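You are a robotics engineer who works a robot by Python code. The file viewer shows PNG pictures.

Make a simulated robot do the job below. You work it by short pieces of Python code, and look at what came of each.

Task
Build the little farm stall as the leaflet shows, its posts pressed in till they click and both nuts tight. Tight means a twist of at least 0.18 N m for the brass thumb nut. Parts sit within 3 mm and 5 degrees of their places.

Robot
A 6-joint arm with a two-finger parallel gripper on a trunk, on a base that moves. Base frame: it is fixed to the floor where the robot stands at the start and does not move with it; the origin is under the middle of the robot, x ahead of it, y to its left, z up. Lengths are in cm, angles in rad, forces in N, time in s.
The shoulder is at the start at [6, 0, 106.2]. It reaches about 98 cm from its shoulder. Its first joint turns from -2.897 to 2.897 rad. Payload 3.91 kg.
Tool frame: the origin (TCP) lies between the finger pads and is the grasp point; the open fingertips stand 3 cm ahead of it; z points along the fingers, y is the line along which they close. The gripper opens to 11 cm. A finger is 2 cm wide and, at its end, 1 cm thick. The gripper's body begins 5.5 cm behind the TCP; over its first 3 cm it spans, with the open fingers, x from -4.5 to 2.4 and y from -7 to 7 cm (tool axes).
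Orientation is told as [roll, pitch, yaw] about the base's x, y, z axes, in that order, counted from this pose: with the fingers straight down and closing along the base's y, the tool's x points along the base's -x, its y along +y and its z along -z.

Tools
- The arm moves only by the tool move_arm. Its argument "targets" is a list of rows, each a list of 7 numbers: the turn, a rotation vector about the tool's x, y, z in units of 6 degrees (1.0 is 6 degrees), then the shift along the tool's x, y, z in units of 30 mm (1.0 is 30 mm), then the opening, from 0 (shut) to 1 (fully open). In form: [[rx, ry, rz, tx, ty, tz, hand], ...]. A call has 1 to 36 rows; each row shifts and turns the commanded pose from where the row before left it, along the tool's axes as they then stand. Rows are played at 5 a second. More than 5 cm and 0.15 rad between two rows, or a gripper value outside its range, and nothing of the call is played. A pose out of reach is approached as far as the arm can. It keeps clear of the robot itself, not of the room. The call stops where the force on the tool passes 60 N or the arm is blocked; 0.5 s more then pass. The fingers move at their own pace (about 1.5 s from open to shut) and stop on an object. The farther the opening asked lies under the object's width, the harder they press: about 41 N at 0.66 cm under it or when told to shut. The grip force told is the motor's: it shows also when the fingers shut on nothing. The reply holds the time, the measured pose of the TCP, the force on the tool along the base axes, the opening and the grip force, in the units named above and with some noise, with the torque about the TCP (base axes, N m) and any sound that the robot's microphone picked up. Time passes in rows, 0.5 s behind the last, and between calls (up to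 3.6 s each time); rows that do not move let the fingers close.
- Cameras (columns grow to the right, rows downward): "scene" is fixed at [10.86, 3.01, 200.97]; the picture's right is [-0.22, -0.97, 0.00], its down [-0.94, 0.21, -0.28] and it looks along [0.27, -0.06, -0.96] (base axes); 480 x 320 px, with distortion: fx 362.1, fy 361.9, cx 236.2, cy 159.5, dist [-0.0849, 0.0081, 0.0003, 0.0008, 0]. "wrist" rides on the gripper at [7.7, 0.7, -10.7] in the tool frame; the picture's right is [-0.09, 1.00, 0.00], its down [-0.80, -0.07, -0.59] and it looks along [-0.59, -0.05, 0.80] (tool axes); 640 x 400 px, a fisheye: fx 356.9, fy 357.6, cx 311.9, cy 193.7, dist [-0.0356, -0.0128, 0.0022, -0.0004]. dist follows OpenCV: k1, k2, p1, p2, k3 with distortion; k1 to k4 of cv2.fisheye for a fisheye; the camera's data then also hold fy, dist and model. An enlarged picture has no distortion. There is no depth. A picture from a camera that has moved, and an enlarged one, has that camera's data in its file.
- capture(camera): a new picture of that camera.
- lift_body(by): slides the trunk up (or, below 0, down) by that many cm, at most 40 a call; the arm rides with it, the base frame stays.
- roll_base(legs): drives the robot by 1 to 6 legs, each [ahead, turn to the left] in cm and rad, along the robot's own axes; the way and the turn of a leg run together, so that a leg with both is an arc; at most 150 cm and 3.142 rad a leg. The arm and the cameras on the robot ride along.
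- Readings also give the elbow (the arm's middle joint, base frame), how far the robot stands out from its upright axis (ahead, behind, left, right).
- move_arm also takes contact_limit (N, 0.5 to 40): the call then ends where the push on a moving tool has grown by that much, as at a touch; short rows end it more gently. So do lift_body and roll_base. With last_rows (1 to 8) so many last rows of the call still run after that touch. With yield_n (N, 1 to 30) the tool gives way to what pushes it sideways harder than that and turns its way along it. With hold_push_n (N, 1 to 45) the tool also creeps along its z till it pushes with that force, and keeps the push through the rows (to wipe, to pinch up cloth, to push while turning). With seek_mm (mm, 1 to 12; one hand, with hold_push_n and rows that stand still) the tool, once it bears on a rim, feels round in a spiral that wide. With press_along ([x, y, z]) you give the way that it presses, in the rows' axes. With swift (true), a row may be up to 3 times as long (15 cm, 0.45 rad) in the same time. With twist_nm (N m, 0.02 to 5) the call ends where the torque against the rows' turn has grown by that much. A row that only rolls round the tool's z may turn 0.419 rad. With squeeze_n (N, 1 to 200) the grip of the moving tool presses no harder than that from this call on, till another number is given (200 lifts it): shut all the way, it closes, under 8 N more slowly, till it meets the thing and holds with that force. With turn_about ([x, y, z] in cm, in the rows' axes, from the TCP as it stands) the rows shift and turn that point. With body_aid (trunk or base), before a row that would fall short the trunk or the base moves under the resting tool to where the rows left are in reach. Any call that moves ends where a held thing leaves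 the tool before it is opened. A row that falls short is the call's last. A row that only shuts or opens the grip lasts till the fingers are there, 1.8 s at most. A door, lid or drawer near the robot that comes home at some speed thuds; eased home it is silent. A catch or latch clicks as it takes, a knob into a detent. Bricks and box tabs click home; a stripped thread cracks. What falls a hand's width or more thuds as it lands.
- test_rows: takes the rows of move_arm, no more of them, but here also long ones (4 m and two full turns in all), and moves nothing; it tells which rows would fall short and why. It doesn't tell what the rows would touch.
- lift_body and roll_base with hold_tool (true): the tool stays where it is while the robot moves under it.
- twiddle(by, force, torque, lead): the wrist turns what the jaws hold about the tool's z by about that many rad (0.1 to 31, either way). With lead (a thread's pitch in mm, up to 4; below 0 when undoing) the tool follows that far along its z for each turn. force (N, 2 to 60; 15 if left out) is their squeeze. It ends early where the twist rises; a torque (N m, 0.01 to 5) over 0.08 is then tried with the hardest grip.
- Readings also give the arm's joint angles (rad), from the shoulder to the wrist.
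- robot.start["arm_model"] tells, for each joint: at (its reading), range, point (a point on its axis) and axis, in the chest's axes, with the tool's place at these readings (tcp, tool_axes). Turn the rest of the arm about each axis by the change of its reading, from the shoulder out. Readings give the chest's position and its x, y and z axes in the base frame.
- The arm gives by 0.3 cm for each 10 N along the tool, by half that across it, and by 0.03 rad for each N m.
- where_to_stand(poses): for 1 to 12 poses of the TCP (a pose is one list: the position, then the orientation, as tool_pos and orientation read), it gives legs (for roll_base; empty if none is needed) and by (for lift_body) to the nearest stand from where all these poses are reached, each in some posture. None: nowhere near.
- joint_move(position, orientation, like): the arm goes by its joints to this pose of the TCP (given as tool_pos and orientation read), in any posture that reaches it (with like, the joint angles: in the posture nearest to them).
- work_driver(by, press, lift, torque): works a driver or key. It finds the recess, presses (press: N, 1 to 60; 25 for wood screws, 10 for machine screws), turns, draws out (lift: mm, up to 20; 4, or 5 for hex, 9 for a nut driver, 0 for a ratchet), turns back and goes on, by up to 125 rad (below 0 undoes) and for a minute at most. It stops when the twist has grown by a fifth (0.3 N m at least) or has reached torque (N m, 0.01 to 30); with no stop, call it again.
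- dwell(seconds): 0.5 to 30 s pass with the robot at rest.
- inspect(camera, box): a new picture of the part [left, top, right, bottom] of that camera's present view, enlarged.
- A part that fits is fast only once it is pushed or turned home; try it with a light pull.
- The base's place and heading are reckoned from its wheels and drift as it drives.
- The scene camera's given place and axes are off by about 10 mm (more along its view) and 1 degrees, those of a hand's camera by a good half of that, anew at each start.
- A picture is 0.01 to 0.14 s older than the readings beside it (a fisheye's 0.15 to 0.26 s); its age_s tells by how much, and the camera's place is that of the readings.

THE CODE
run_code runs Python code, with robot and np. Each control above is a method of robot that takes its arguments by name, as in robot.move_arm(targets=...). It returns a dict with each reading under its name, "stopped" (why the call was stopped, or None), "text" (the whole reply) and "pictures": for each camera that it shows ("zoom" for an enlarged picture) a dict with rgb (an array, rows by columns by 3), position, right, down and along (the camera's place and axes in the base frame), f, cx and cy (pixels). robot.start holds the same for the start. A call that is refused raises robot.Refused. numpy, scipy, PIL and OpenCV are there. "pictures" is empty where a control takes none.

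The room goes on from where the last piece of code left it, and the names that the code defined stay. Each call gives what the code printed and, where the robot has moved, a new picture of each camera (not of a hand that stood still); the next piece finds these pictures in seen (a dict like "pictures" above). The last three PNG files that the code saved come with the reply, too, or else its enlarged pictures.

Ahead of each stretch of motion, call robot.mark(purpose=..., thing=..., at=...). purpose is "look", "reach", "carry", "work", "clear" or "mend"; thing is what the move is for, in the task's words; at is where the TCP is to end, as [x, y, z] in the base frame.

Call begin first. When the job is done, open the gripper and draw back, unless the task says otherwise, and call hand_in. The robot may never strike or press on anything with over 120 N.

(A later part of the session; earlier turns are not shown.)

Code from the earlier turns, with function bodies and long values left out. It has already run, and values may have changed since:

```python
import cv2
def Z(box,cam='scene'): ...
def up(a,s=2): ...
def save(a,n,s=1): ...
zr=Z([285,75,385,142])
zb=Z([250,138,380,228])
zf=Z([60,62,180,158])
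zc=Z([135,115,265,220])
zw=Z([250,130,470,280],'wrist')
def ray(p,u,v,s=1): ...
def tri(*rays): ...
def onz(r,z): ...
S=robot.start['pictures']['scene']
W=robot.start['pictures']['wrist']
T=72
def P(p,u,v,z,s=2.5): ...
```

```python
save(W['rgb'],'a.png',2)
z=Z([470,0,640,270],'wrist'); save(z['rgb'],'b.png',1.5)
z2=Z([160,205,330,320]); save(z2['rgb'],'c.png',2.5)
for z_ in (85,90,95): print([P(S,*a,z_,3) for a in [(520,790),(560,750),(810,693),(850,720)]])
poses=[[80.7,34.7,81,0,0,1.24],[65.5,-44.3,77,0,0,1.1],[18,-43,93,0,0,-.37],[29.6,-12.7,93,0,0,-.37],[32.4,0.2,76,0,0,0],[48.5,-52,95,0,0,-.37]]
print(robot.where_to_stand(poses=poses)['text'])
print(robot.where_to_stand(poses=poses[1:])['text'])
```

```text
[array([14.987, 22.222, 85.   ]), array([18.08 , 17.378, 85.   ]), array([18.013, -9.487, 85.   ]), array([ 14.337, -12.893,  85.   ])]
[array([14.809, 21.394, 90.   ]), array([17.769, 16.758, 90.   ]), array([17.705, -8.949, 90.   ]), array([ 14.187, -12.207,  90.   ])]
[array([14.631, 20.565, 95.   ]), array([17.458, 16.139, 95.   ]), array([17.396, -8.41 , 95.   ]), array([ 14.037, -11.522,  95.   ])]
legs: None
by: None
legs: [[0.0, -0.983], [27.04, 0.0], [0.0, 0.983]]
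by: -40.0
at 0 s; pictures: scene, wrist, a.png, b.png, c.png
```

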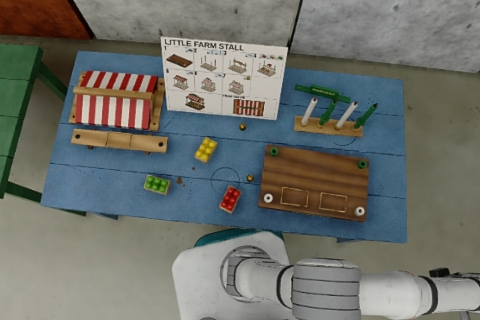

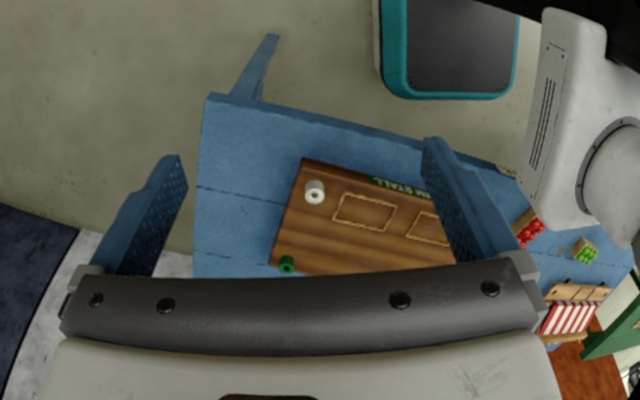

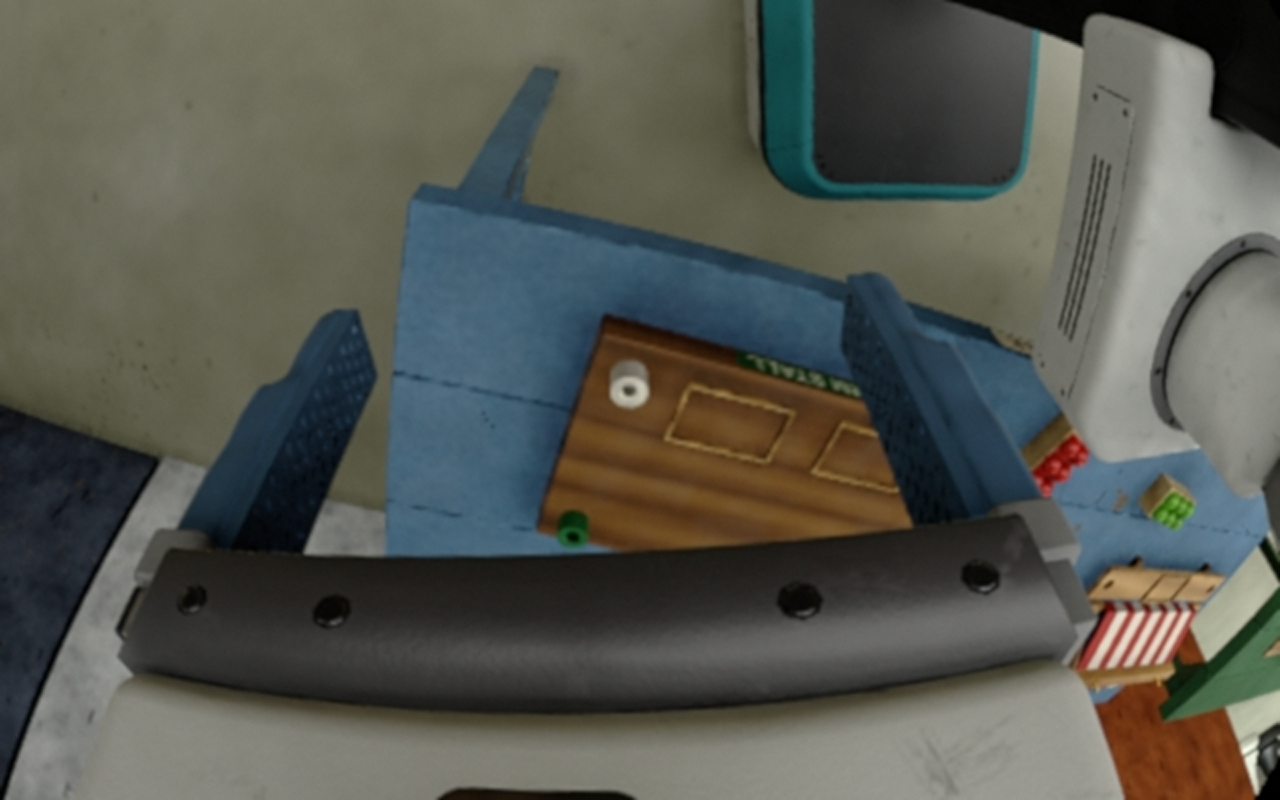

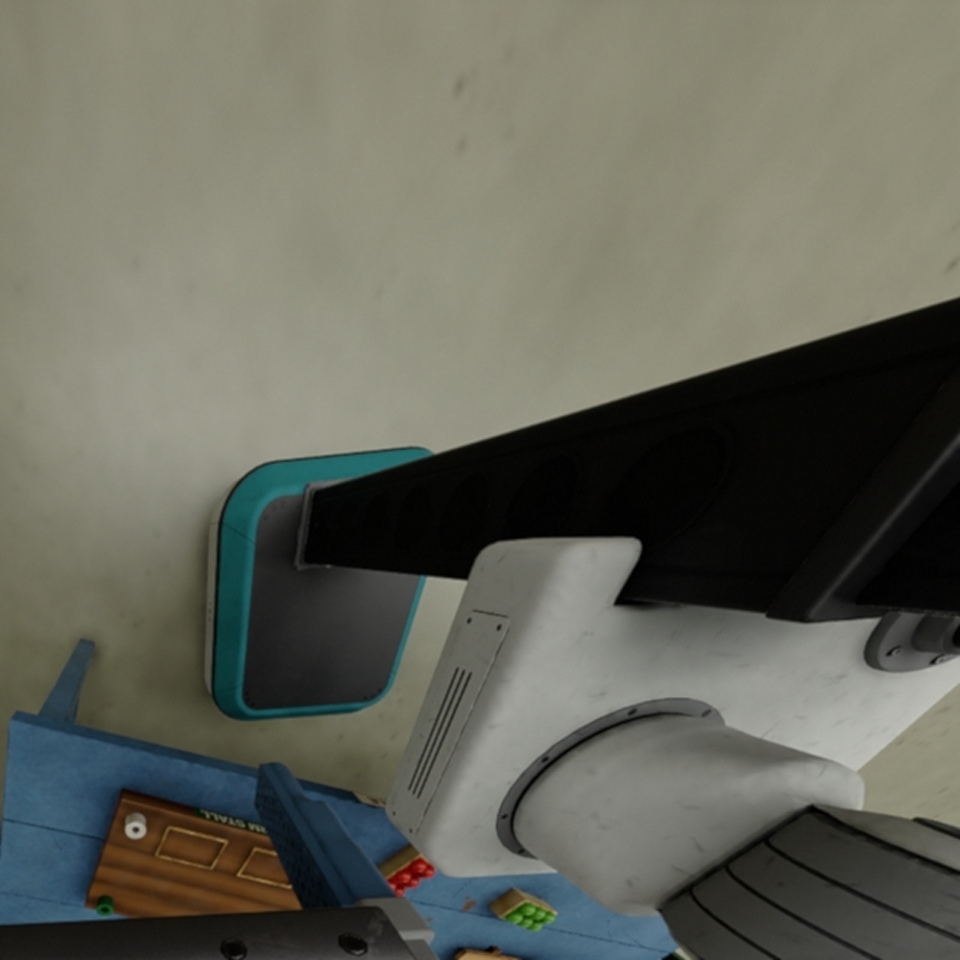

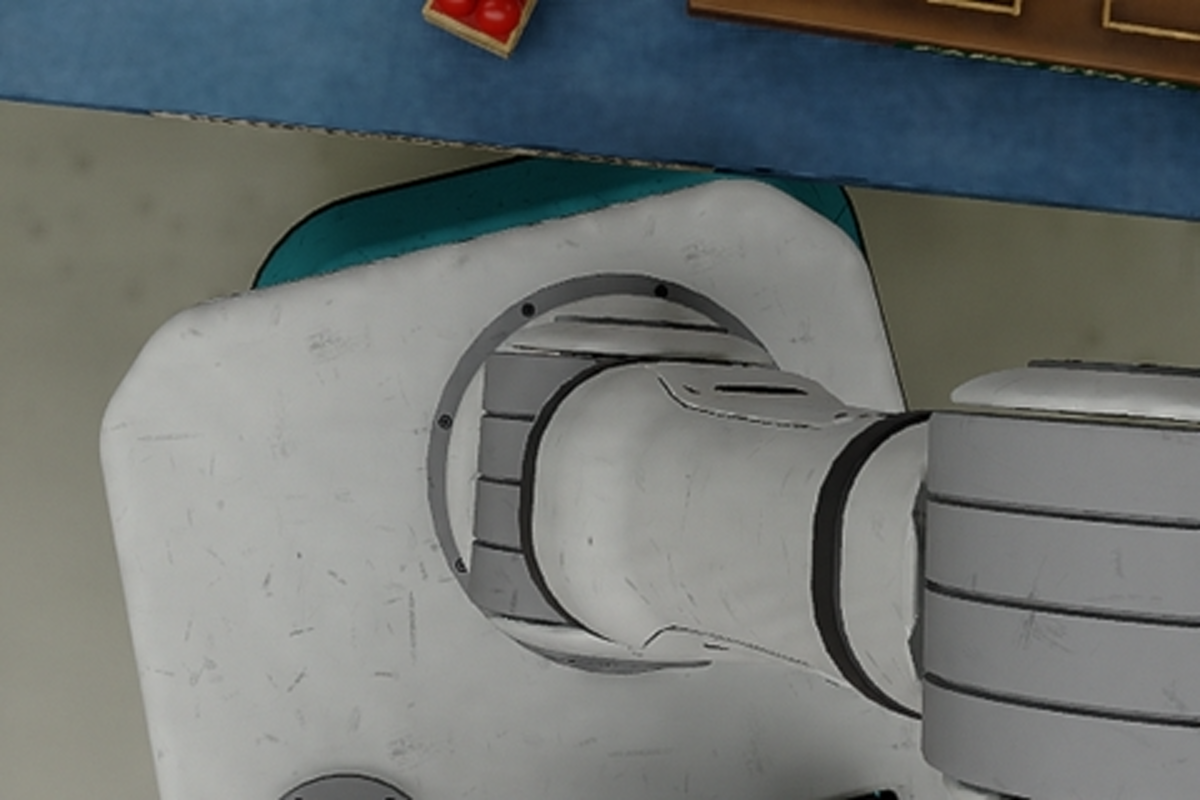

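```python
from scipy.spatial.transform import Rotation as Rot, Slerp
R0=np.diag([-1.,1,-1])
def RM(o): return Rot.from_euler('xyz',o).as_matrix()@R0
def RY(y): return RM([0,0,y])
def EUL(R): return Rot.from_matrix(R@R0.T).as_euler('xyz')
def row(p0,R_0,p1,R_1,g):
    rv=Rot.from_matrix(R_0.T@R_1).as_rotvec()/np.radians(6)
    t=R_0.T@(np.array(p1,float)-p0)/3.0
    return [*map(float,rv),*map(float,t),float(g)]
last=robot.start
p0=np.array(last['tool_pos']);Rc=RM(last['orientation'])
for q in poses+[[63.3,36,76,0,0,1.24],[26.9,-21,77,0,0,1.2],[31.8,-30.9,103,0,0,1.2],[38.5,-8.4,75,0,0,1.2],[29.6,-12.7,93,0,0,1.2],[32.4,0.2,76,0,0,-.7],[32.4,0.2,76,0,0,2.4]]:
    print(q, robot.where_to_stand(poses=[q])['text'].replace('\n',' '))
    print('   ',robot.test_rows(targets=[row(p0,Rc,q[:3],RM(q[3:]),1)])['text'].replace('\n',' '))
```

```text
[80.7, 34.7, 81, 0, 0, 1.24] legs: [[0.0, 0.321], [23.72, 0.0], [0.0, -0.321]] by: 0.0
    would fall short: row 1 (row 1: joint 3 at its end (1 is at the shoulder); short by 88.8 cm and 0.908 rad; no clear posture reaches the last pose from here; it does with the base 20.0 cm ahead and 0.0 to the left; with body_aid the robot looks for a place from which the rows are in reach)
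[65.5, -44.3, 77, 0, 0, 1.1] legs: [[0.0, -0.464], [16.77, 0.0], [0.0, 0.464]] by: 0.0
    every row is in reach
[18, -43, 93, 0, 0, -0.37] legs: [] by: 0.0
    every row is in reach
[29.6, -12.7, 93, 0, 0, -0.37] legs: [] by: -10.0
    would fall short: row 1 (row 1: joint 3 at its end (1 is at the shoulder); short by 19.5 cm and 0.14 rad; the last pose is in reach with the trunk moved by -5.0 cm; with body_aid the robot looks for a place from which the rows are in reach)
[32.4, 0.2, 76, 0, 0, 0] legs: [] by: 10.0
    would fall short: row 1 (row 1: joint 3 at its end (1 is at the shoulder); short by 42.8 cm and 0.0 rad; the last pose is in reach with the trunk moved by 5.0 cm; with body_aid the robot looks for a place from which the rows are in reach)
[48.5, -52, 95, 0, 0, -0.37] legs: [[0.0, -1.571], [7.5, 0.0], [0.0, 1.571]] by: 0.0
    every row is in reach
[63.3, 36, 76, 0, 0, 1.24] legs: [[7.5, 0.0]] by: 0.0
    would fall short: row 1 (row 1: joint 3 at its end (1 is at the shoulder); short by 85.1 cm and 0.96 rad; another posture of the arm reaches the last pose; with body_aid the robot looks for a place from which the rows are in reach)
[26.9, -21, 77, 0, 0, 1.2] legs: [] by: 0.0
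    would fall short: row 1 (row 1: joint 3 at its end (1 is at the shoulder); short by 14.1 cm and 0.314 rad; another posture of the arm reaches the last pose; with body_aid the robot looks for a place from which the rows are in reach)
[31.8, -30.9, 103, 0, 0, 1.2] legs: [] by: 0.0
    every row is in reach
[38.5, -8.4, 75, 0, 0, 1.2] legs: [] by: 0.0
    would fall short: row 1 (row 1: joint 3 at its end (1 is at the shoulder); short by 36.8 cm and 0.663 rad; another posture of the arm reaches the last pose; with body_aid the robot looks for a place from which the rows are in reach)
[29.6, -12.7, 93, 0, 0, 1.2] legs: [] by: -10.0
    would fall short: row 1 (row 1: joint 3 at its end (1 is at the shoulder); short by 19.5 cm and 0.471 rad; the last pose is in reach with the trunk moved by -5.0 cm; with body_aid the robot looks for a place from which the rows are in reach)
[32.4, 0.2, 76, 0, 0, -0.7] legs: [] by: 10.0
    would fall short: row 1 (row 1: joint 3 at its end (1 is at the shoulder); short by 42.8 cm and 0.454 rad; the last pose is in reach with the trunk moved by 5.0 cm; with body_aid the robot looks for a place from which the rows are in reach)
[32.4, 0.2, 76, 0, 0, 2.4] legs: [] by: 10.0
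    would fall short: row 1 (row 1: joint 3 at its end (1 is at the shoulder); short by 42.8 cm and 1.536 rad; the last pose is in reach with the trunk moved by 5.0 cm; with body_aid the robot looks for a place from which the rows are in reach)
at 0 s; pictures: scene, wrist
```

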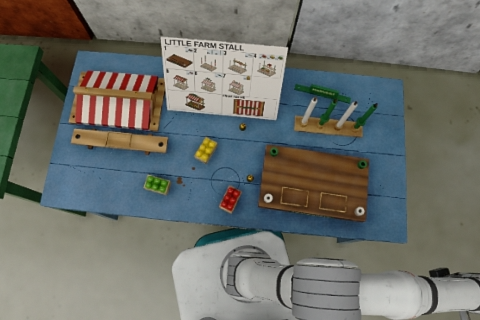

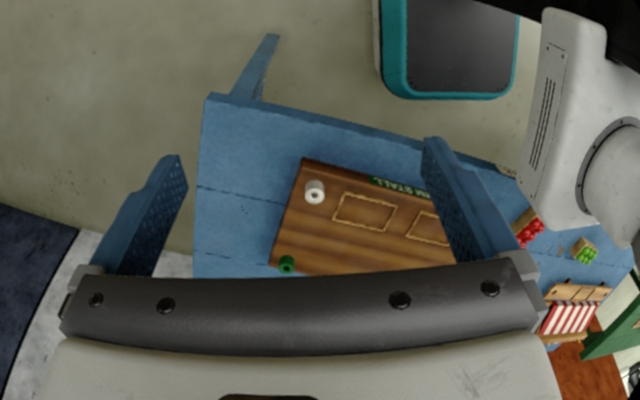

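```python
r=robot.capture(camera='wrist'); print(r.keys(), r['text'])
S0={}
for n,b in dict(sign=[288,72,368,125],rack=[295,88,383,142],baseL=[252,140,332,215],baseR=[305,150,385,225],roof=[62,62,172,138],shelf=[66,115,172,165],cr=[135,115,265,220]).items(): S0[n]=Z(b)
robot.mark(purpose='reach',thing='green post',at=[52.8,-39.4,91])
last=robot.roll_base(legs=[[-5,0]])
print(last['text'])
for k,v in last['pictures'].items():
    print(k,{a:(b if a!='rgb' else b.shape) for a,b in v.items()})
```

```text
dict_keys(['stopped', 'text', 'taken', 'pictures']) taken
t: 1.3
tool_pos: [-11.78, -41.9, 109.67]
orientation: [0.0, 0.0, 0.0]
contact_force: [1.1, -0.7, 0.3]
ft_torque: [-0.01, 0.03, -0.01]
grip_width: 11.02
finger_force: 0.1
joint angles: [1.868, 0.154, 0.0, 1.932, 0.0, 1.056, -1.868]
elbow: [-2.13, -9.56, 145.16]
trunk travel left (down, up): [-48.7, 12.3]
robot x, y, heading: [-4.96, -0.09, -0.002]
stands out: [26.0, 26.0, 26.3, 49.0]
chest position: [-5.06, -0.01, 106.11]
chest axes: [[1.0, 0.0001, 0.0004], [-0.0001, 1.0, 0.0], [-0.0004, 0.0, 1.0]]
at 1 s; pictures: scene, wrist, 051_zoom.png, 052_zoom.png, 053_zoom.png
```

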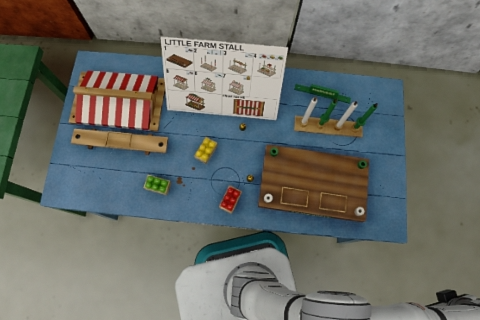

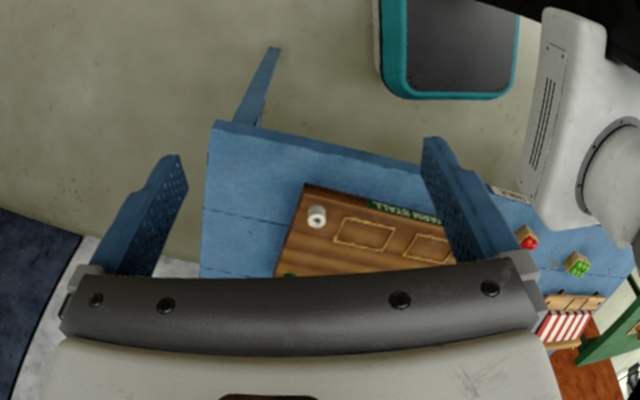

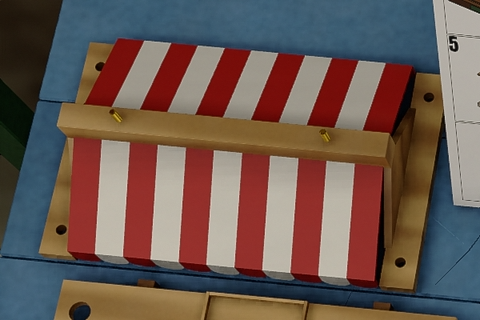

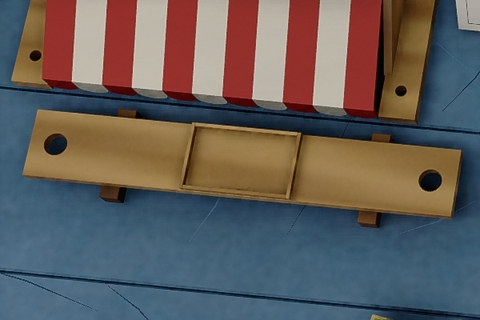

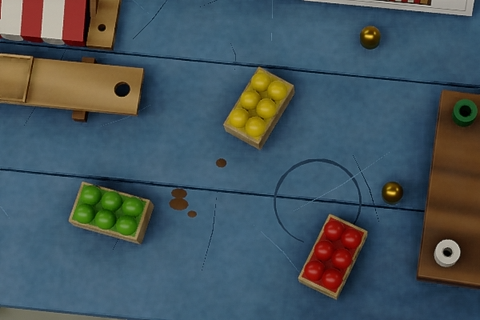

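```python
import re
cmd={'p':np.array([-11.8,-41.97,109.63]),'R':RY(0),'g':1.0}
LOG=[]
def plan(wps,v=20.,w=0.6,ease=True,rnd=3.0):
    """wps: list of (pos,R,g); smooth path with rounded corners; returns list of poses at 5 Hz"""
    Ps=[cmd['p']]+[np.array(a[0],float) for a in wps]
    Rs=[cmd['R']];Gs=[cmd['g']]
    for a in wps:
        Rs.append(Rs[-1] if a[1] is None else a[1]); Gs.append(Gs[-1] if a[2] is None else a[2])
    ts=[0]
    for i in range(len(wps)):
        vv=wps[i][3] if len(wps[i])>3 else v
        d=np.linalg.norm(Ps[i+1]-Ps[i]); an=Rot.from_matrix(Rs[i].T@Rs[i+1]).magnitude()
        ts.append(ts[-1]+max(d/vv,an/w,1e-3))
    ts=np.array(ts);Tt=ts[-1];Ps=np.array(Ps)
    sl=Slerp(ts,Rot.from_matrix(np.array(Rs)))
    def lin(t): return np.array([np.interp(t,ts,Ps[:,k]) for k in range(3)])
    def pos(t):
        for i in range(1,len(ts)-1):
            d0=np.linalg.norm(Ps[i]-Ps[i-1]);d1=np.linalg.norm(Ps[i+1]-Ps[i])
            if min(d0,d1)<1e-6 or rnd<=0: continue
            a=min(rnd/d0,.5)*(ts[i]-ts[i-1]); b=min(rnd/d1,.5)*(ts[i+1]-ts[i])
            if ts[i]-a<t<ts[i]+b:
                ss=np.linspace(0,1,50); tt=(1-ss)**2*(ts[i]-a)+2*ss*(1-ss)*ts[i]+ss**2*(ts[i]+b)
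                s=np.interp(t,tt,ss)
                return (1-s)**2*lin(ts[i]-a)+2*s*(1-s)*Ps[i]+s*s*lin(ts[i]+b)
        return lin(t)
    ta=min(0.5,Tt) if ease else 0
    n=max(1,int(np.ceil((Tt+ta)/0.2)))
    tt=np.linspace(0,Tt+ta,400)
    vel=np.minimum(1,np.minimum(tt,Tt+ta-tt)/ta) if ta>0 else np.ones(400)
    cum=np.concatenate([[0],np.cumsum((vel[1:]+vel[:-1])/2)]);cum*=Tt/cum[-1]
    out=[]
    for k in range(1,n+1):
        t=min(Tt,np.interp(k/n*(Tt+ta),tt,cum))
        out.append((pos(t),sl(t).as_matrix(),float(np.interp(t,ts,Gs))))
    return out
def rows_of(pl):
    p,R=cmd['p'],cmd['R'];rows=[]
    for q,Q,g in pl:
        rows.append(row(p,R,q,Q,g));p,R=q,Q
    return rows
def brief(r):
    t=r['text']
    ex=[l for l in t.split('\n') if not re.match(r'(t|tool_pos|orientation|contact_force|ft_torque|grip_width|finger_force|joint angles|elbow|trunk travel.*|robot x.*|stands out|chest position|chest axes):',l)]
    print('t',r['t'],'pos',r['tool_pos'],'ori',r['orientation'],'F',r['contact_force'],'M',r['ft_torque'],'w',r['grip_width'],'ff',r['finger_force'],'\n   q',r['joint angles'],'trunk',r['trunk travel left (down, up)'],'stop',r['stopped'],ex)
def play(pl,**kw):
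    global last
    for i in range(0,len(pl),36):
        part=pl[i:i+36]
        r=robot.move_arm(targets=rows_of(part),**kw); last=r
        cmd['p'],cmd['R'],cmd['g']=np.array(part[-1][0],float),part[-1][1],part[-1][2]
        LOG.append((cmd['p'].copy(),cmd['R'].copy(),{k:v for k,v in r.items() if k!='pictures'}))
        print('cmd',cmd['p'],EUL(cmd['R']));brief(r)
        if r['stopped'] or 'hold_push_n' in kw or 'yield_n' in kw:
            cmd['p']=np.array(r['tool_pos'],float); break
    return r
def go(wps,v=20.,w=0.6,ease=True,rnd=3.0,hold=0,**kw):
    pl=plan(wps,v,w,ease,rnd); pl+= [pl[-1]]*hold
    return play(pl,**kw)
def test(wps):
    p,R=cmd['p'],cmd['R'];rows=[]
    for a in wps:
        Q=R if a[1] is None else a[1]
        rows.append(row(p,R,a[0],Q,cmd['g']));p,R=np.array(a[0],float),Q
    t=robot.test_rows(targets=rows)['text'];print(t);return 'every row' in t
def meta(p): return {a:(b if a!='rgb' else b.shape) for a,b in p.items()}
YP=-0.35
if test([([20,-37,108],RY(YP),1),([52.8,-39.4,102],None,.4)]):
    r=go([([20,-37,108],RY(YP),1)])
    print(meta(r['pictures']['wrist']) if r['pictures'] else None)
    for i in range(3): print(meta(robot.capture(camera='wrist')['pictures']['wrist']))
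```

```text
every row is in reach
cmd [ 20. -37. 108.] [ 0.    0.   -0.35]
t 3.9 pos [19.99, -36.91, 108.07] ori [-0.002, 0.001, -0.349] F [-0.3, -0.7, 0.4] M [0.0, 0.04, -0.01] w 11.02 ff 0.1 
   q [1.096, 0.117, 0.0, 2.028, -0.003, 0.997, -0.745] trunk [-48.7, 12.3] stop None ["joints allow a turn about the tool's z of: [3.665, -2.269]"]
None
{'position': array([ 12.9 , -33.74, 118.74]), 'right': array([ 0.423,  0.906, -0.003]), 'down': array([ 0.73 , -0.339,  0.594]), 'along': array([ 0.537, -0.254, -0.805]), 'f': 356.9, 'cx': 311.9, 'cy': 193.7, 'fy': 357.6, 'dist': array([-0.036, -0.013,  0.002, -0.   ]), 'model': 'fisheye', 'age_s': 0.206, 'rgb': (400, 640, 3)}
{'position': array([ 12.9 , -33.74, 118.74]), 'right': array([ 0.423,  0.906, -0.003]), 'down': array([ 0.73 , -0.339,  0.594]), 'along': array([ 0.537, -0.254, -0.805]), 'f': 356.9, 'cx': 311.9, 'cy': 193.7, 'fy': 357.6, 'dist': array([-0.036, -0.013,  0.002, -0.   ]), 'model': 'fisheye', 'age_s': 0.206, 'rgb': (400, 640, 3)}
{'position': array([ 12.9 , -33.74, 118.74]), 'right': array([ 0.423,  0.906, -0.003]), 'down': array([ 0.73 , -0.339,  0.594]), 'along': array([ 0.537, -0.254, -0.805]), 'f': 356.9, 'cx': 311.9, 'cy': 193.7, 'fy': 357.6, 'dist': array([-0.036, -0.013,  0.002, -0.   ]), 'model': 'fisheye', 'age_s': 0.206, 'rgb': (400, 640, 3)}
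at 4 s; pictures: scene, wrist
```

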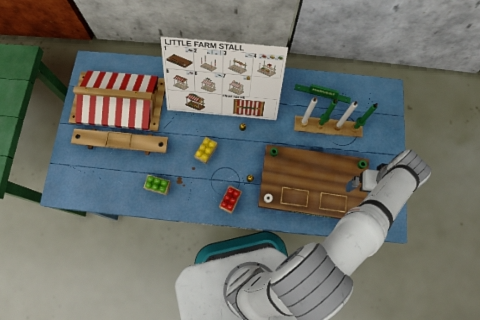

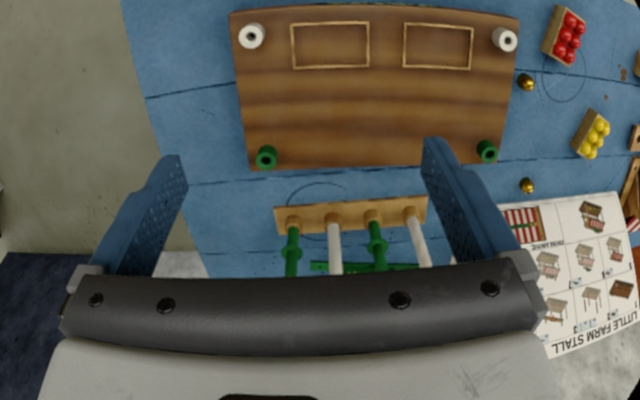

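```python
from scipy.optimize import least_squares
from scipy.ndimage import map_coordinates, gaussian_filter1d
def CR(p):
    M=np.array([p['right'],p['down'],p['along']],float).T
    U,_,Vt=np.linalg.svd(M);return U@Vt
CAL={'w':np.zeros(6),'s':np.zeros(6)}
def isw(p): return p['position'][2]<190
def pose(p,cal=None):
    cal=CAL if cal is None else cal
    c=cal['w' if isw(p) else 's'];R=CR(p)
    return np.array(p['position'],float)+R@c[3:], R@Rot.from_rotvec(c[:3]).as_matrix()
def proj(p,X):
    o,R=pose(p);Y=(np.asarray(X,float)-o)@R
    x=Y[...,0]/Y[...,2];y=Y[...,1]/Y[...,2]
    if 'dist' in p:
        k=p['dist']
        if p['model']=='fisheye':
            rr=np.hypot(Y[...,0],Y[...,1]);th=np.arctan2(rr,Y[...,2]);td=th*(1+k[0]*th**2+k[1]*th**4+k[2]*th**6+k[3]*th**8)
            x=Y[...,0]/rr*td;y=Y[...,1]/rr*td
        else:
            r2=x*x+y*y;f=1+k[0]*r2+k[1]*r2*r2+k[4]*r2**3
            x,y=x*f+2*k[2]*x*y+k[3]*(r2+2*x*x),y*f+k[2]*(r2+2*y*y)+2*k[3]*x*y
    return np.stack([p['f']*x+p['cx'],p.get('fy',p['f'])*y+p['cy']],-1)
def camdir(p,u,v,s=1):
    o,d=ray(p,u,v,s);return CR(p).T@d
def cray(p,u,v,s=1):
    o,R=pose(p);return o,R@camdir(p,u,v,s)
def cap(cam): return robot.capture(camera=cam)['pictures'][cam]
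def ZA(X,cam='wrist',h=None):
    p=cap(cam);u,v=proj(p,X);H,Wd=p['rgb'].shape[:2]
    if h is None: h=50 if cam=='wrist' else 24
    hv=h if cam=='wrist' else h*2/3
    b=[max(0,u-h),max(0,v-hv),min(Wd,u+h),min(H,v+hv)]
    return Z([int(round(a)) for a in b],cam)
def samp(p,X):
    uv=proj(p,X);im=p['rgb'].astype(float)
    return np.stack([map_coordinates(im[...,k],[uv[...,1],uv[...,0]],order=1,mode='constant') for k in range(3)],-1)
EU=np.array([0,-1.,0]);EV=np.array([-1.,0,0])
def rect(p,C,hw,n=300,eu=EU,ev=EV,hh=None):
    hh=hw if hh is None else hh
    a=np.linspace(-hw,hw,n);b=np.linspace(-hh,hh,int(round((n-1)*hh/hw))+1);A,B=np.meshgrid(a,b)
    return samp(p,np.array(C,float)+A[...,None]*eu+B[...,None]*ev).clip(0,255).astype(np.uint8)
def fitc(p,C,r,search=1.0,band=0.15,eu=EU,ev=EV,arc=None,fixr=False,gam=0.6):
    C=np.array(C,float);th=np.linspace(0,2*np.pi,90,endpoint=False)
    if arc is not None: th=np.linspace(arc[0],arc[1],60)
    D=np.cos(th)[:,None]*eu+np.sin(th)[:,None]*ev
    G=lambda X:(samp(p,X)/255)**gam*255
    if search>0:
        g=np.arange(-search,search+1e-6,0.05);A,B=np.meshgrid(g,g);Cs=C+A.reshape(-1,1)*eu+B.reshape(-1,1)*ev
        sc=np.sqrt(np.linalg.norm(G(Cs[:,None]+D[::2]*(r+.07))-G(Cs[:,None]+D[::2]*(r-.07)),axis=-1)).mean(1)
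        C=Cs[sc.argmax()]
    for it in range(3):
        rs=np.linspace(r-band,r+band,61)
        I=G(C+D[:,None]*rs[None,:,None]);g=np.linalg.norm(gaussian_filter1d(I,0.02/(rs[1]-rs[0]),axis=1,order=1,mode='nearest'),axis=-1)
        k=g.argmax(1);E=C+D*rs[k][:,None]
        f=lambda x:np.linalg.norm(E-(C+x[0]*eu+x[1]*ev),axis=1)-(r if fixr else x[2])
        s=least_squares(f,[0,0,r],loss='cauchy',f_scale=0.015);C=C+s.x[0]*eu+s.x[1]*ev
        if not fixr: r=s.x[2]
        band=max(band*.7,.06)
    hw=max(r*1.8,1.2);im=(255*(rect(p,C,hw,240,eu,ev)/255)**.7).astype(np.uint8)
    for e in E[::3]:
        cv2.circle(im,(int(round(119.5+(e-C)@eu/hw*119.5)),int(round(119.5+(e-C)@ev/hw*119.5))),1,(255,0,255),-1)
    return C,r,float(np.median(np.abs(s.fun))),im
def tile(ims,n=5):
    h,w=ims[0].shape[:2];ims=list(ims)+[np.zeros_like(ims[0])]*((-len(ims))%n)
    return np.vstack([np.hstack(ims[i:i+n]) for i in range(0,len(ims),n)])
PT={'wL':np.array([29.6,-12.7,76.2]),'wR':np.array([17.9,-42.8,76.2]),'gL':np.array([45.7,-18.9,76.2]),'gR':np.array([33.9,-49.1,76.2])}
OBS=[]
def addobs(n,p,C,tag): OBS.append(dict(n=n,p={k:v for k,v in p.items() if k!='rgb'},d=camdir(p,*proj(p,C)),tag=tag))
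V1={n:ZA(X) for n,X in PT.items()}
V1['full']=cap('wrist');V1['rack']=Z([270,170,440,275]);V1['n1']=ZA([58.4,-10.3,73.5]);V1['n2']=ZA([38.5,-8.4,73.5]);V1['red']=ZA([32.4,.2,75]);V1['yel']=ZA([52.4,5,75]);V1['frR']=Z([280,0,380,90]);V1['frL']=Z([390,0,490,90])
ims=[]
for n,X in PT.items():
    for tag,p in (('s',S0['baseL' if n[1]=='L' else 'baseR']),('v1',V1[n])):
        C,r,e,im=fitc(p,X,1.35,search=1.5);print(n,tag,C,round(r,3),round(e,4));ims.append(im);addobs(n,p,C,tag)
for n in ('wR','gR'):
    C,r,e,im=fitc(zw,PT[n],1.35,search=1.8);print(n,'v0',C,round(r,3),round(e,4));ims.append(im);addobs(n,zw,C,'v0')
save(tile(ims),'a.png');save(V1['rack']['rgb'],'b.png',1.5)
```

```text
Traceback (most recent call last):
  File "code12", line 72, in <module>
    V1['full']=cap('wrist');V1['rack']=Z([270,170,440,275]);V1['n1']=ZA([58.4,-10.3,73.5]);V1['n2']=ZA([38.5,-8.4,73.5]);V1['red']=ZA([32.4,.2,75]);V1['yel']=ZA([52.4,5,75]);V1['frR']=Z([280,0,380,90]);V1['frL']=Z([390,0,490,90])
                                                                                                                                                                                                                    ~^^^^^^^^^^^^^^^^
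  File "code2", line 3, in Z
    r=robot.inspect(camera=cam,box=box)
Refused: 490 is not a number from 0 to 480
at 4 s; pictures: 077_zoom.png, 079_zoom.png, 080_zoom.png
```

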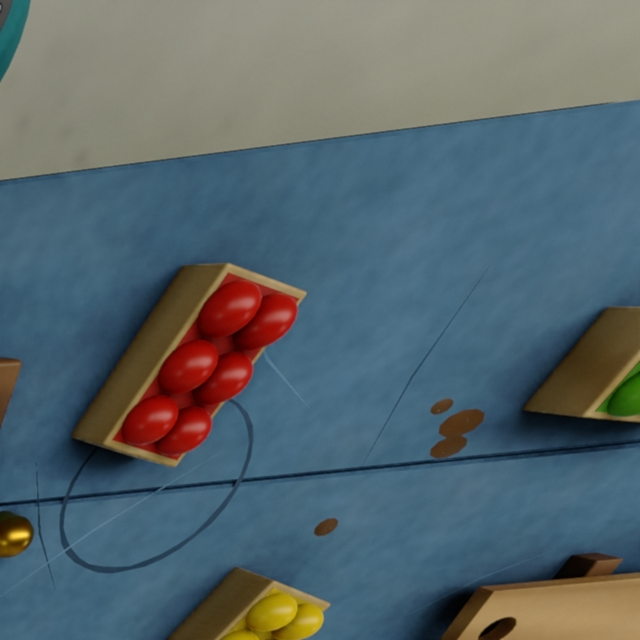

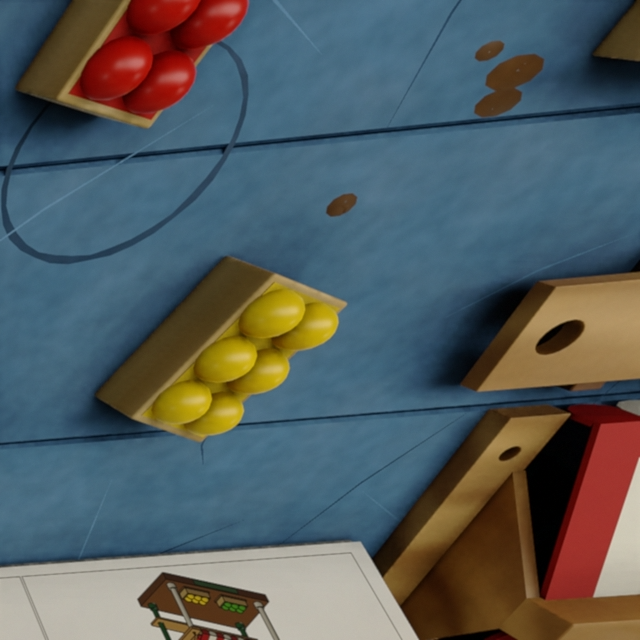

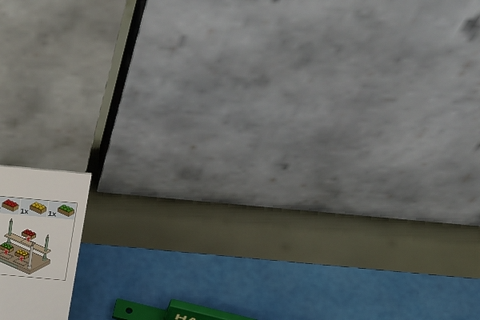

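```python
V1['rack']=Z([270,170,440,275],'wrist');V1['frR']=Z([280,0,380,90],'wrist');V1['frL']=Z([390,0,490,90],'wrist')
for n in ('wL','gL'): V1[n]=ZA(PT[n],h=25)
ims=[]
for n,X in PT.items():
    for tag,p in (('s',S0['baseL' if n[1]=='L' else 'baseR']),('v1',V1[n])):
        C,r,e,im=fitc(p,X,1.35,search=1.5);print(n,tag,C,round(r,3),round(e,4),p['f']);ims.append(im);addobs(n,p,C,tag)
for n in ('wR','gR'):
    C,r,e,im=fitc(zw,PT[n],1.35,search=1.8);print(n,'v0',C,round(r,3),round(e,4));ims.append(im);addobs(n,zw,C,'v0')
save(tile(ims),'a.png');save(V1['rack']['rgb'],'b.png',1.5)
```

```text
wL s [ 29.659 -12.765  76.2  ] 1.434 0.0108 1533.4
wL v1 [ 29.62  -13.133  76.2  ] 1.457 0.0044 2273.8
wR s [ 17.897 -42.892  76.2  ] 1.43 0.0102 1519.4
wR v1 [ 17.147 -43.962  76.2  ] 1.456 0.0026 1954.3
gL s [ 45.712 -19.02   76.2  ] 1.429 0.0095 1533.4
gL v1 [ 44.38  -20.445  76.2  ] 1.375 0.0086 2387.5
gR s [ 33.926 -49.17   76.2  ] 1.427 0.0086 1519.4
gR v1 [ 32.513 -49.757  76.2  ] 1.374 0.0068 2193.7
wR v0 [ 16.772 -43.605  76.2  ] 1.429 0.0145
gR v0 [ 34.711 -50.379  76.2  ] 1.441 0.011
at 4 s; pictures: a.png, b.png
```

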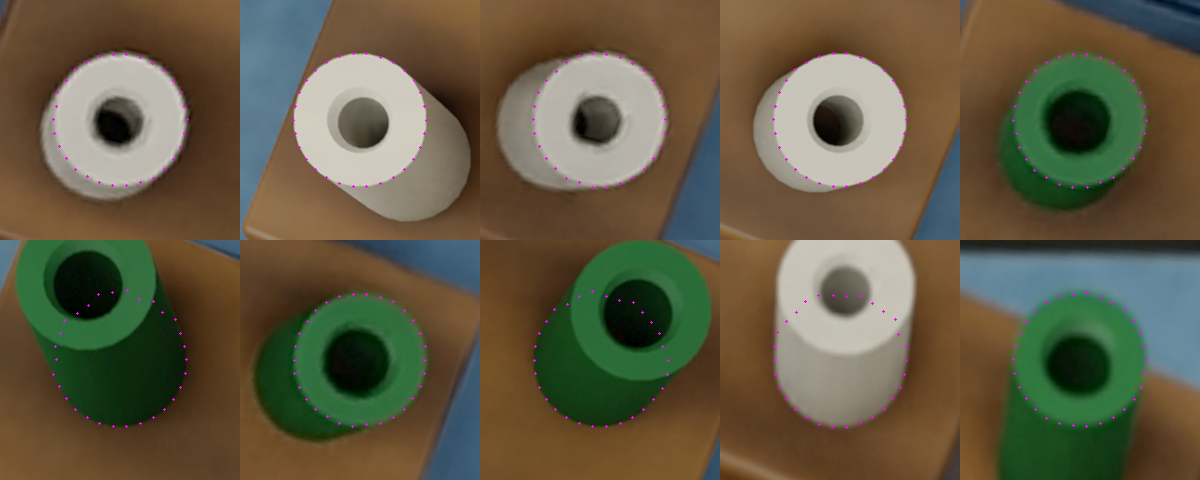

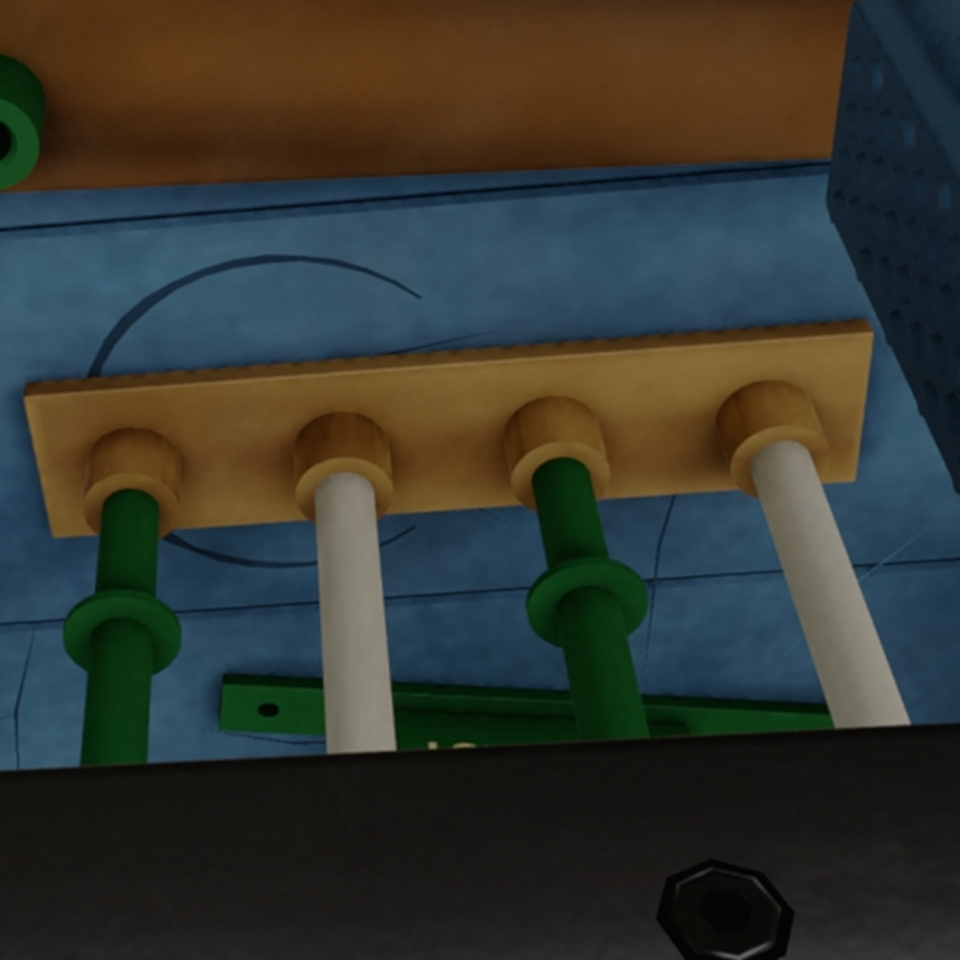

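```python
OBS=[o for o in OBS if (o['n'],o['tag']) not in [('gL','v1'),('gR','v1'),('wR','v0')]]
ims=[]
for n,tag,p,X in [('gL','v1',V1['gL'],[46.1,-19.75,76.2]),('gR','v1',V1['gR'],[33.55,-50.6,76.2]),('wR','v0',zw,[18.4,-43.6,76.2])]:
    C,r,e,im=fitc(p,X,1.45,search=.3);print(n,tag,C,round(r,3),round(e,4));ims.append(im);addobs(n,p,C,tag)
save(tile(ims),'a.png')
r=go([([52.8,-40.3,103],RY(YP),.42)])
V2={'full':cap('wrist')}
```

```text
gL v1 [ 46.042 -19.737  76.2  ] 1.454 0.0028
gR v1 [ 33.539 -50.602  76.2  ] 1.453 0.0036
wR v0 [ 18.371 -43.734  76.2  ] 1.476 0.0093
cmd [ 52.8 -40.3 103. ] [ 0.    0.   -0.35]
t 6.9 pos [52.85, -40.3, 102.95] ori [-0.002, -0.001, -0.349] F [-0.3, 0.5, 0.6] M [0.02, -0.04, -0.01] w 4.52 ff 0.0 
   q [0.66, 0.738, 0.0, 1.199, -0.003, 1.204, -0.309] trunk [-48.7, 12.3] stop None ["joints allow a turn about the tool's z of: [3.316, -2.618]"]
at 7 s; pictures: scene, wrist, a.png
```

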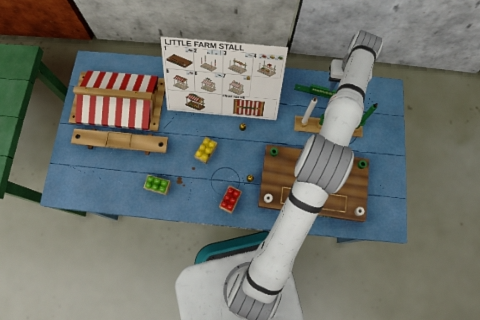

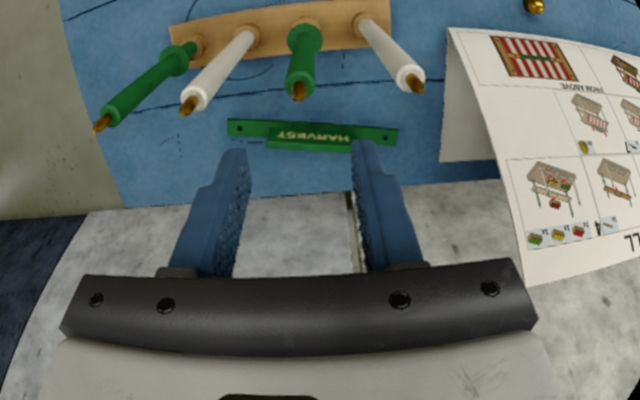

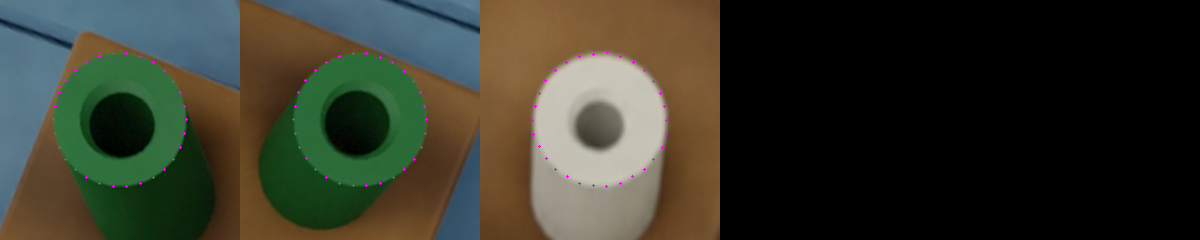

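```python
V2['g1']=Z([252,10,352,110],'wrist');V2['w1']=Z([340,5,440,105],'wrist');V2['w2']=Z([170,20,270,120],'wrist');V2['g2']=Z([88,30,208,140],'wrist')
V2['sR']=Z([210,95,290,165],'wrist');V2['sL']=Z([340,100,420,170],'wrist');V2['n1']=Z([510,0,560,30],'wrist');V2['rack']=Z([160,0,400,110],'wrist')
V2['fing']=Z([200,120,400,280],'wrist')
save(tile([V2[k]['rgb'] for k in ('g2','w2','g1','w1')],2),'a.png');save(tile([V2[k]['rgb'] for k in ('sR','sL','n1','rack')],2),'b.png')
```

```text
at 7 s; pictures: a.png, b.png
```

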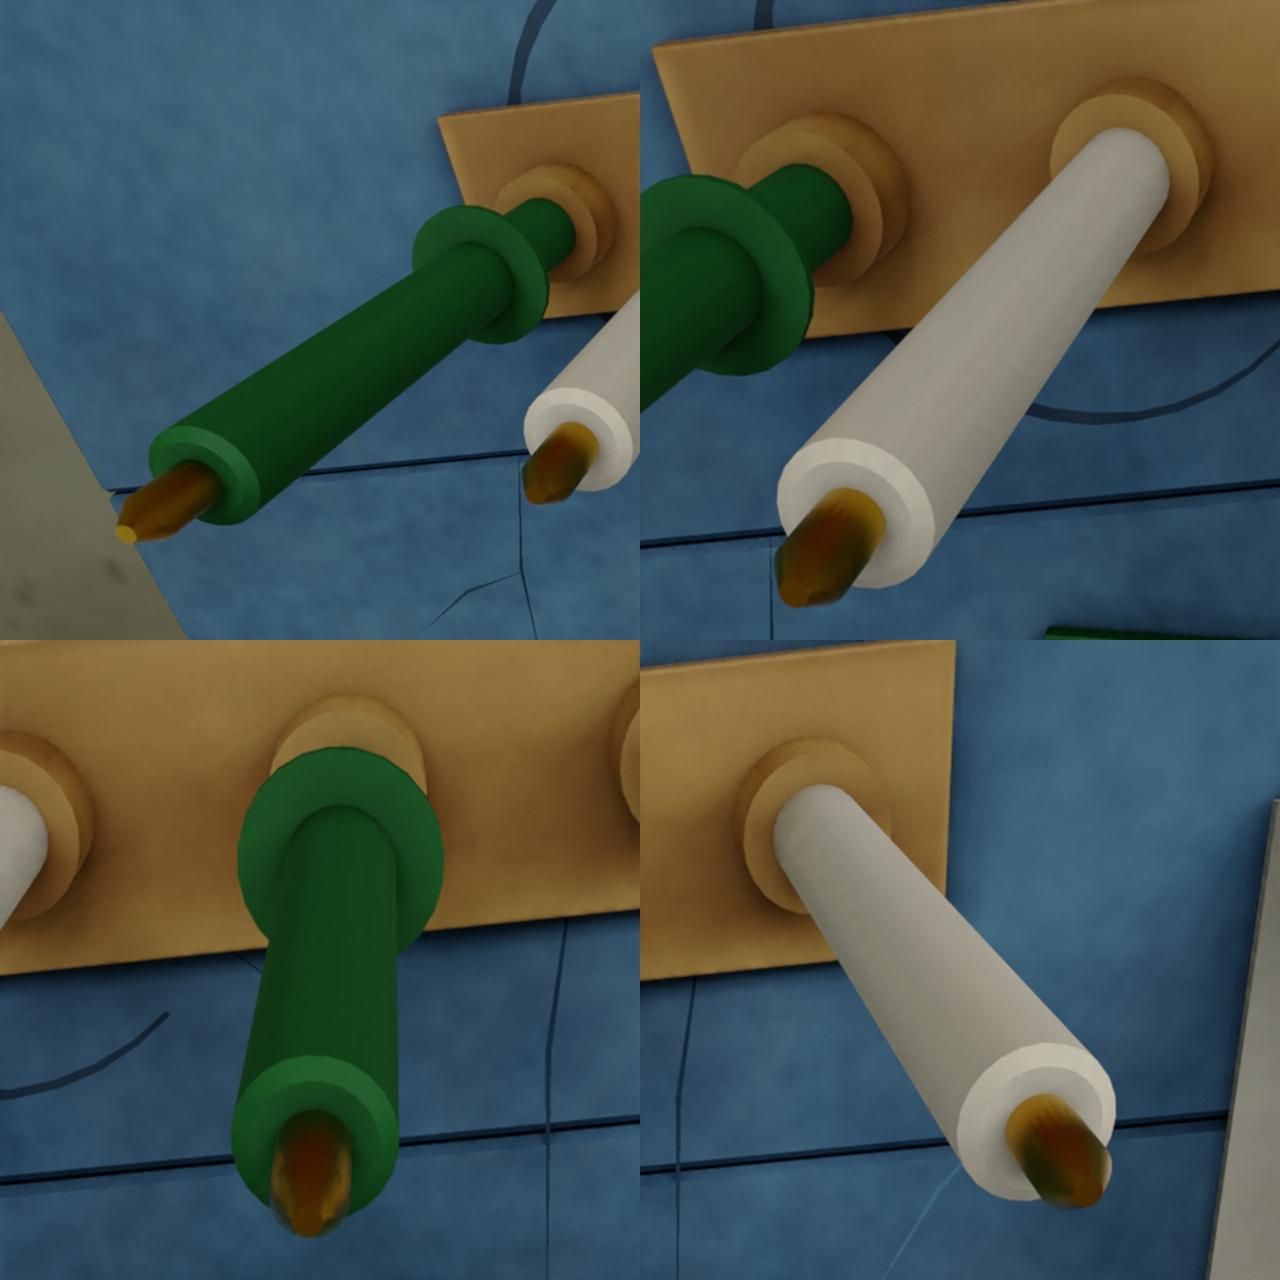

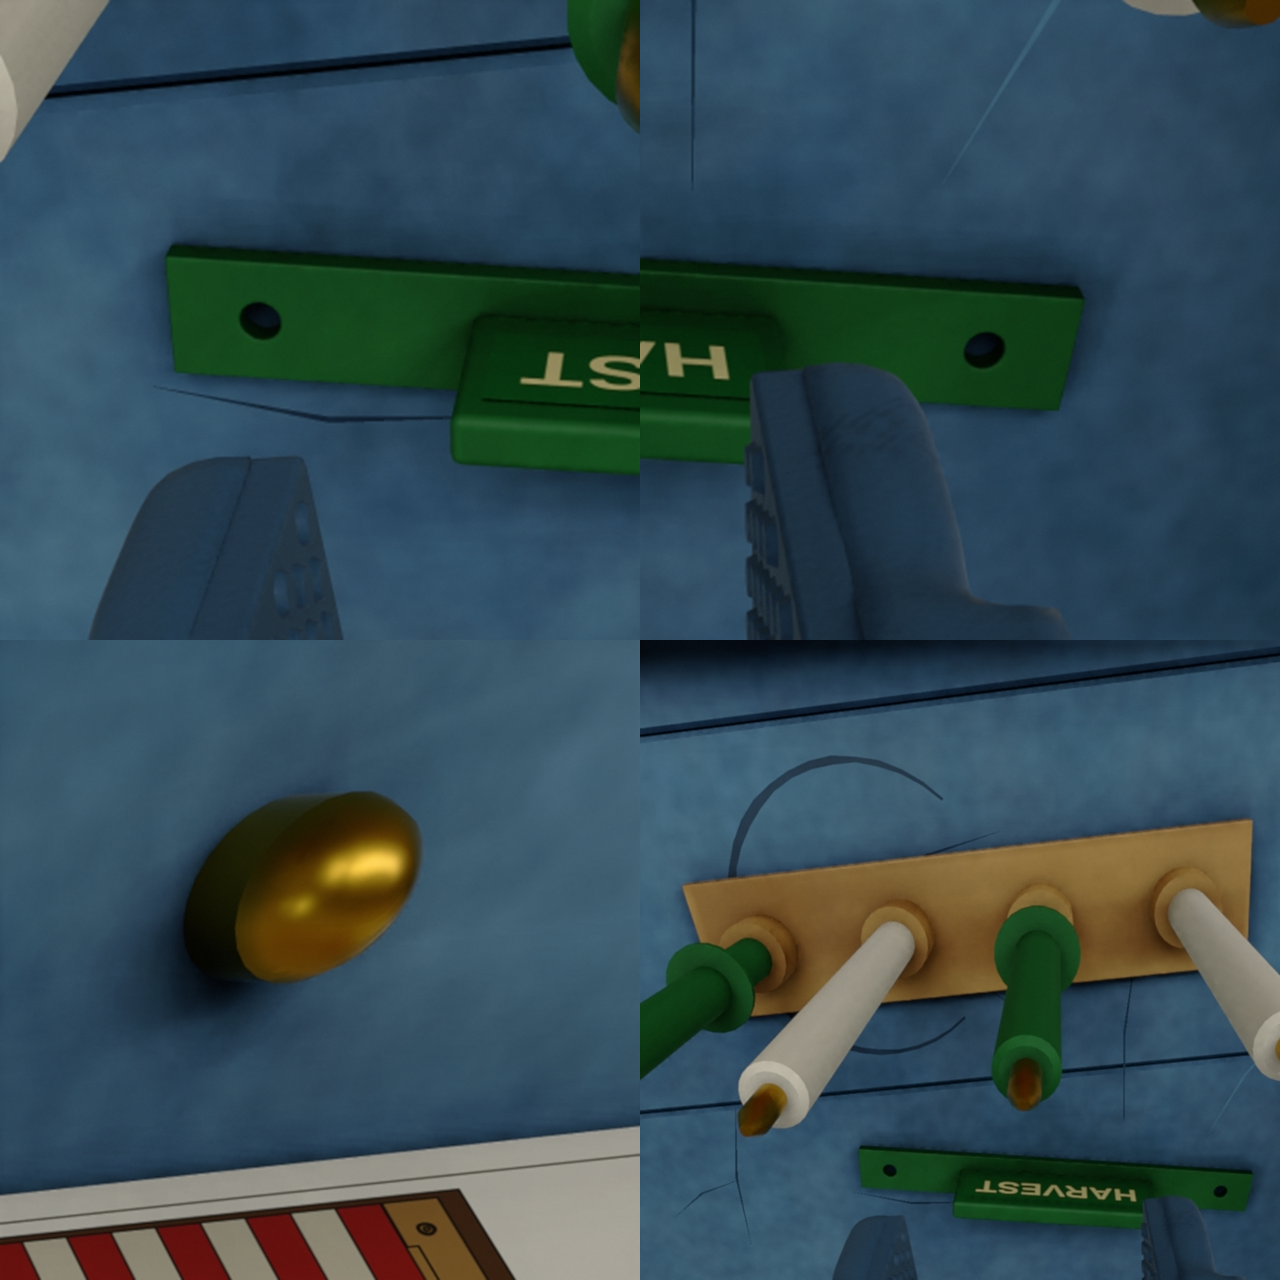

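```python
def Pz(p,u,v,z,s=1): return onz(cray(p,u,v,s),z)
def addpx(n,p,u,v,tag,s=1,z=None):
    OBS.append(dict(n=n,p={k:x for k,x in p.items() if k!='rgb'},d=camdir(p,u,v,s),tag=tag,man=True))
    if n not in PT: PT[n]=Pz(p,u,v,z,s)
ims=[]
def F(n,tag,p,X,r,search=.2,add=True,**kw):
    C,r,e,im=fitc(p,X,r,search=search,**kw);print(n,tag,C,round(r,3),round(e,4))
    cv2.putText(im,n+' '+tag,(4,16),0,.5,(255,255,0),1);ims.append(im)
    if add:
        OBS[:]=[o for o in OBS if (o['n'],o['tag'])!=(n,tag)]
        addobs(n,p,C,tag)
        if n not in PT: PT[n]=C
    return C
for n,a,b in [('w1',(350,310),(396,481)),('g1',(589,334),(315,497)),('w2',(828,357),(216,513)),('g2',(1068,377),(205,475))]:
    F(n+'t','s',S0['rack'],Pz(zr,*a,93.2,2.5),.9)
    F(n+'t','v2',V2[n],Pz(V2[n],*b,93.2),.9)
for n,a,b,c in [('w1',(224,560),(178,195),(779,461)),('g1',(430,579),(350,187),(560,478)),('w2',(636,600),(484,167),(345,494)),('g2',(843,620),(546,230),(130,511))]:
    F(n+'b','s',S0['rack'],Pz(zr,*a,74.5,2.5),1.5,search=.1,band=.1)
    if n!='g1': F(n+'b','v2',V2[n],Pz(V2[n],*b,74.5),1.5,search=.1,band=.1)
    F(n+'b','v1',V1['rack'],Pz(V1['rack'],*c,74.5,1.5),1.5,search=.1,band=.1)
F('sR','s',S0['sign'],Pz(zr,728,295,72.5,2.5),.4);F('sL','s',S0['sign'],Pz(zr,169,157,72.5,2.5),.4)
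F('sR','v2',V2['sR'],Pz(V2['sR'],260,320,72.5),.4);F('sL','v2',V2['sL'],Pz(V2['sL'],344,350,72.5),.4)
F('sR','v1',V1['rack'],Pz(V1['rack'],268,710,72.5,1.5),.4)
save(tile(ims,6),'a.png')
```

```text
w1t s [ 54.901 -33.285  93.2  ] 0.916 0.0084
w1t v2 [ 54.222 -34.115  93.2  ] 0.931 0.0037
g1t s [ 52.763 -39.557  93.2  ] 0.904 0.0093
g1t v2 [ 51.95  -40.537  93.2  ] 0.925 0.0025
w2t s [ 50.644 -45.852  93.2  ] 0.913 0.0075
w2t v2 [ 49.69  -46.957  93.2  ] 0.929 0.0027
g2t s [ 48.516 -52.117  93.2  ] 0.902 0.01
g2t v2 [ 47.42  -53.353  93.2  ] 0.922 0.0034
w1b s [ 54.984 -33.202  74.5  ] 1.507 0.0121
w1b v2 [ 54.123 -34.139  74.5  ] 1.516 0.006
w1b v1 [ 54.627 -34.726  74.5  ] 1.516 0.012
g1b s [ 52.861 -39.478  74.5  ] 1.508 0.0123
g1b v1 [ 52.396 -41.034  74.5  ] 1.511 0.0101
w2b s [ 50.74 -45.75  74.5 ] 1.508 0.013
w2b v2 [ 49.677 -46.746  74.5  ] 1.517 0.0042
w2b v1 [ 50.186 -47.35   74.5  ] 1.516 0.0085
g2b s [ 48.615 -52.028  74.5  ] 1.505 0.0131
g2b v2 [ 47.45 -53.05  74.5 ] 1.517 0.0083
g2b v1 [ 47.986 -53.656  74.5  ] 1.517 0.0132
sR s [ 61.033 -52.677  72.5  ] 0.37 0.011
sL s [ 70.046 -35.92   72.5  ] 0.374 0.0073
sR v2 [ 59.946 -53.848  72.5  ] 0.382 0.0026
sL v2 [ 69.203 -37.186  72.5  ] 0.381 0.0024
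sR v1 [ 60.219 -54.453  72.5  ] 0.349 0.0111
at 7 s; pictures: a.png
```

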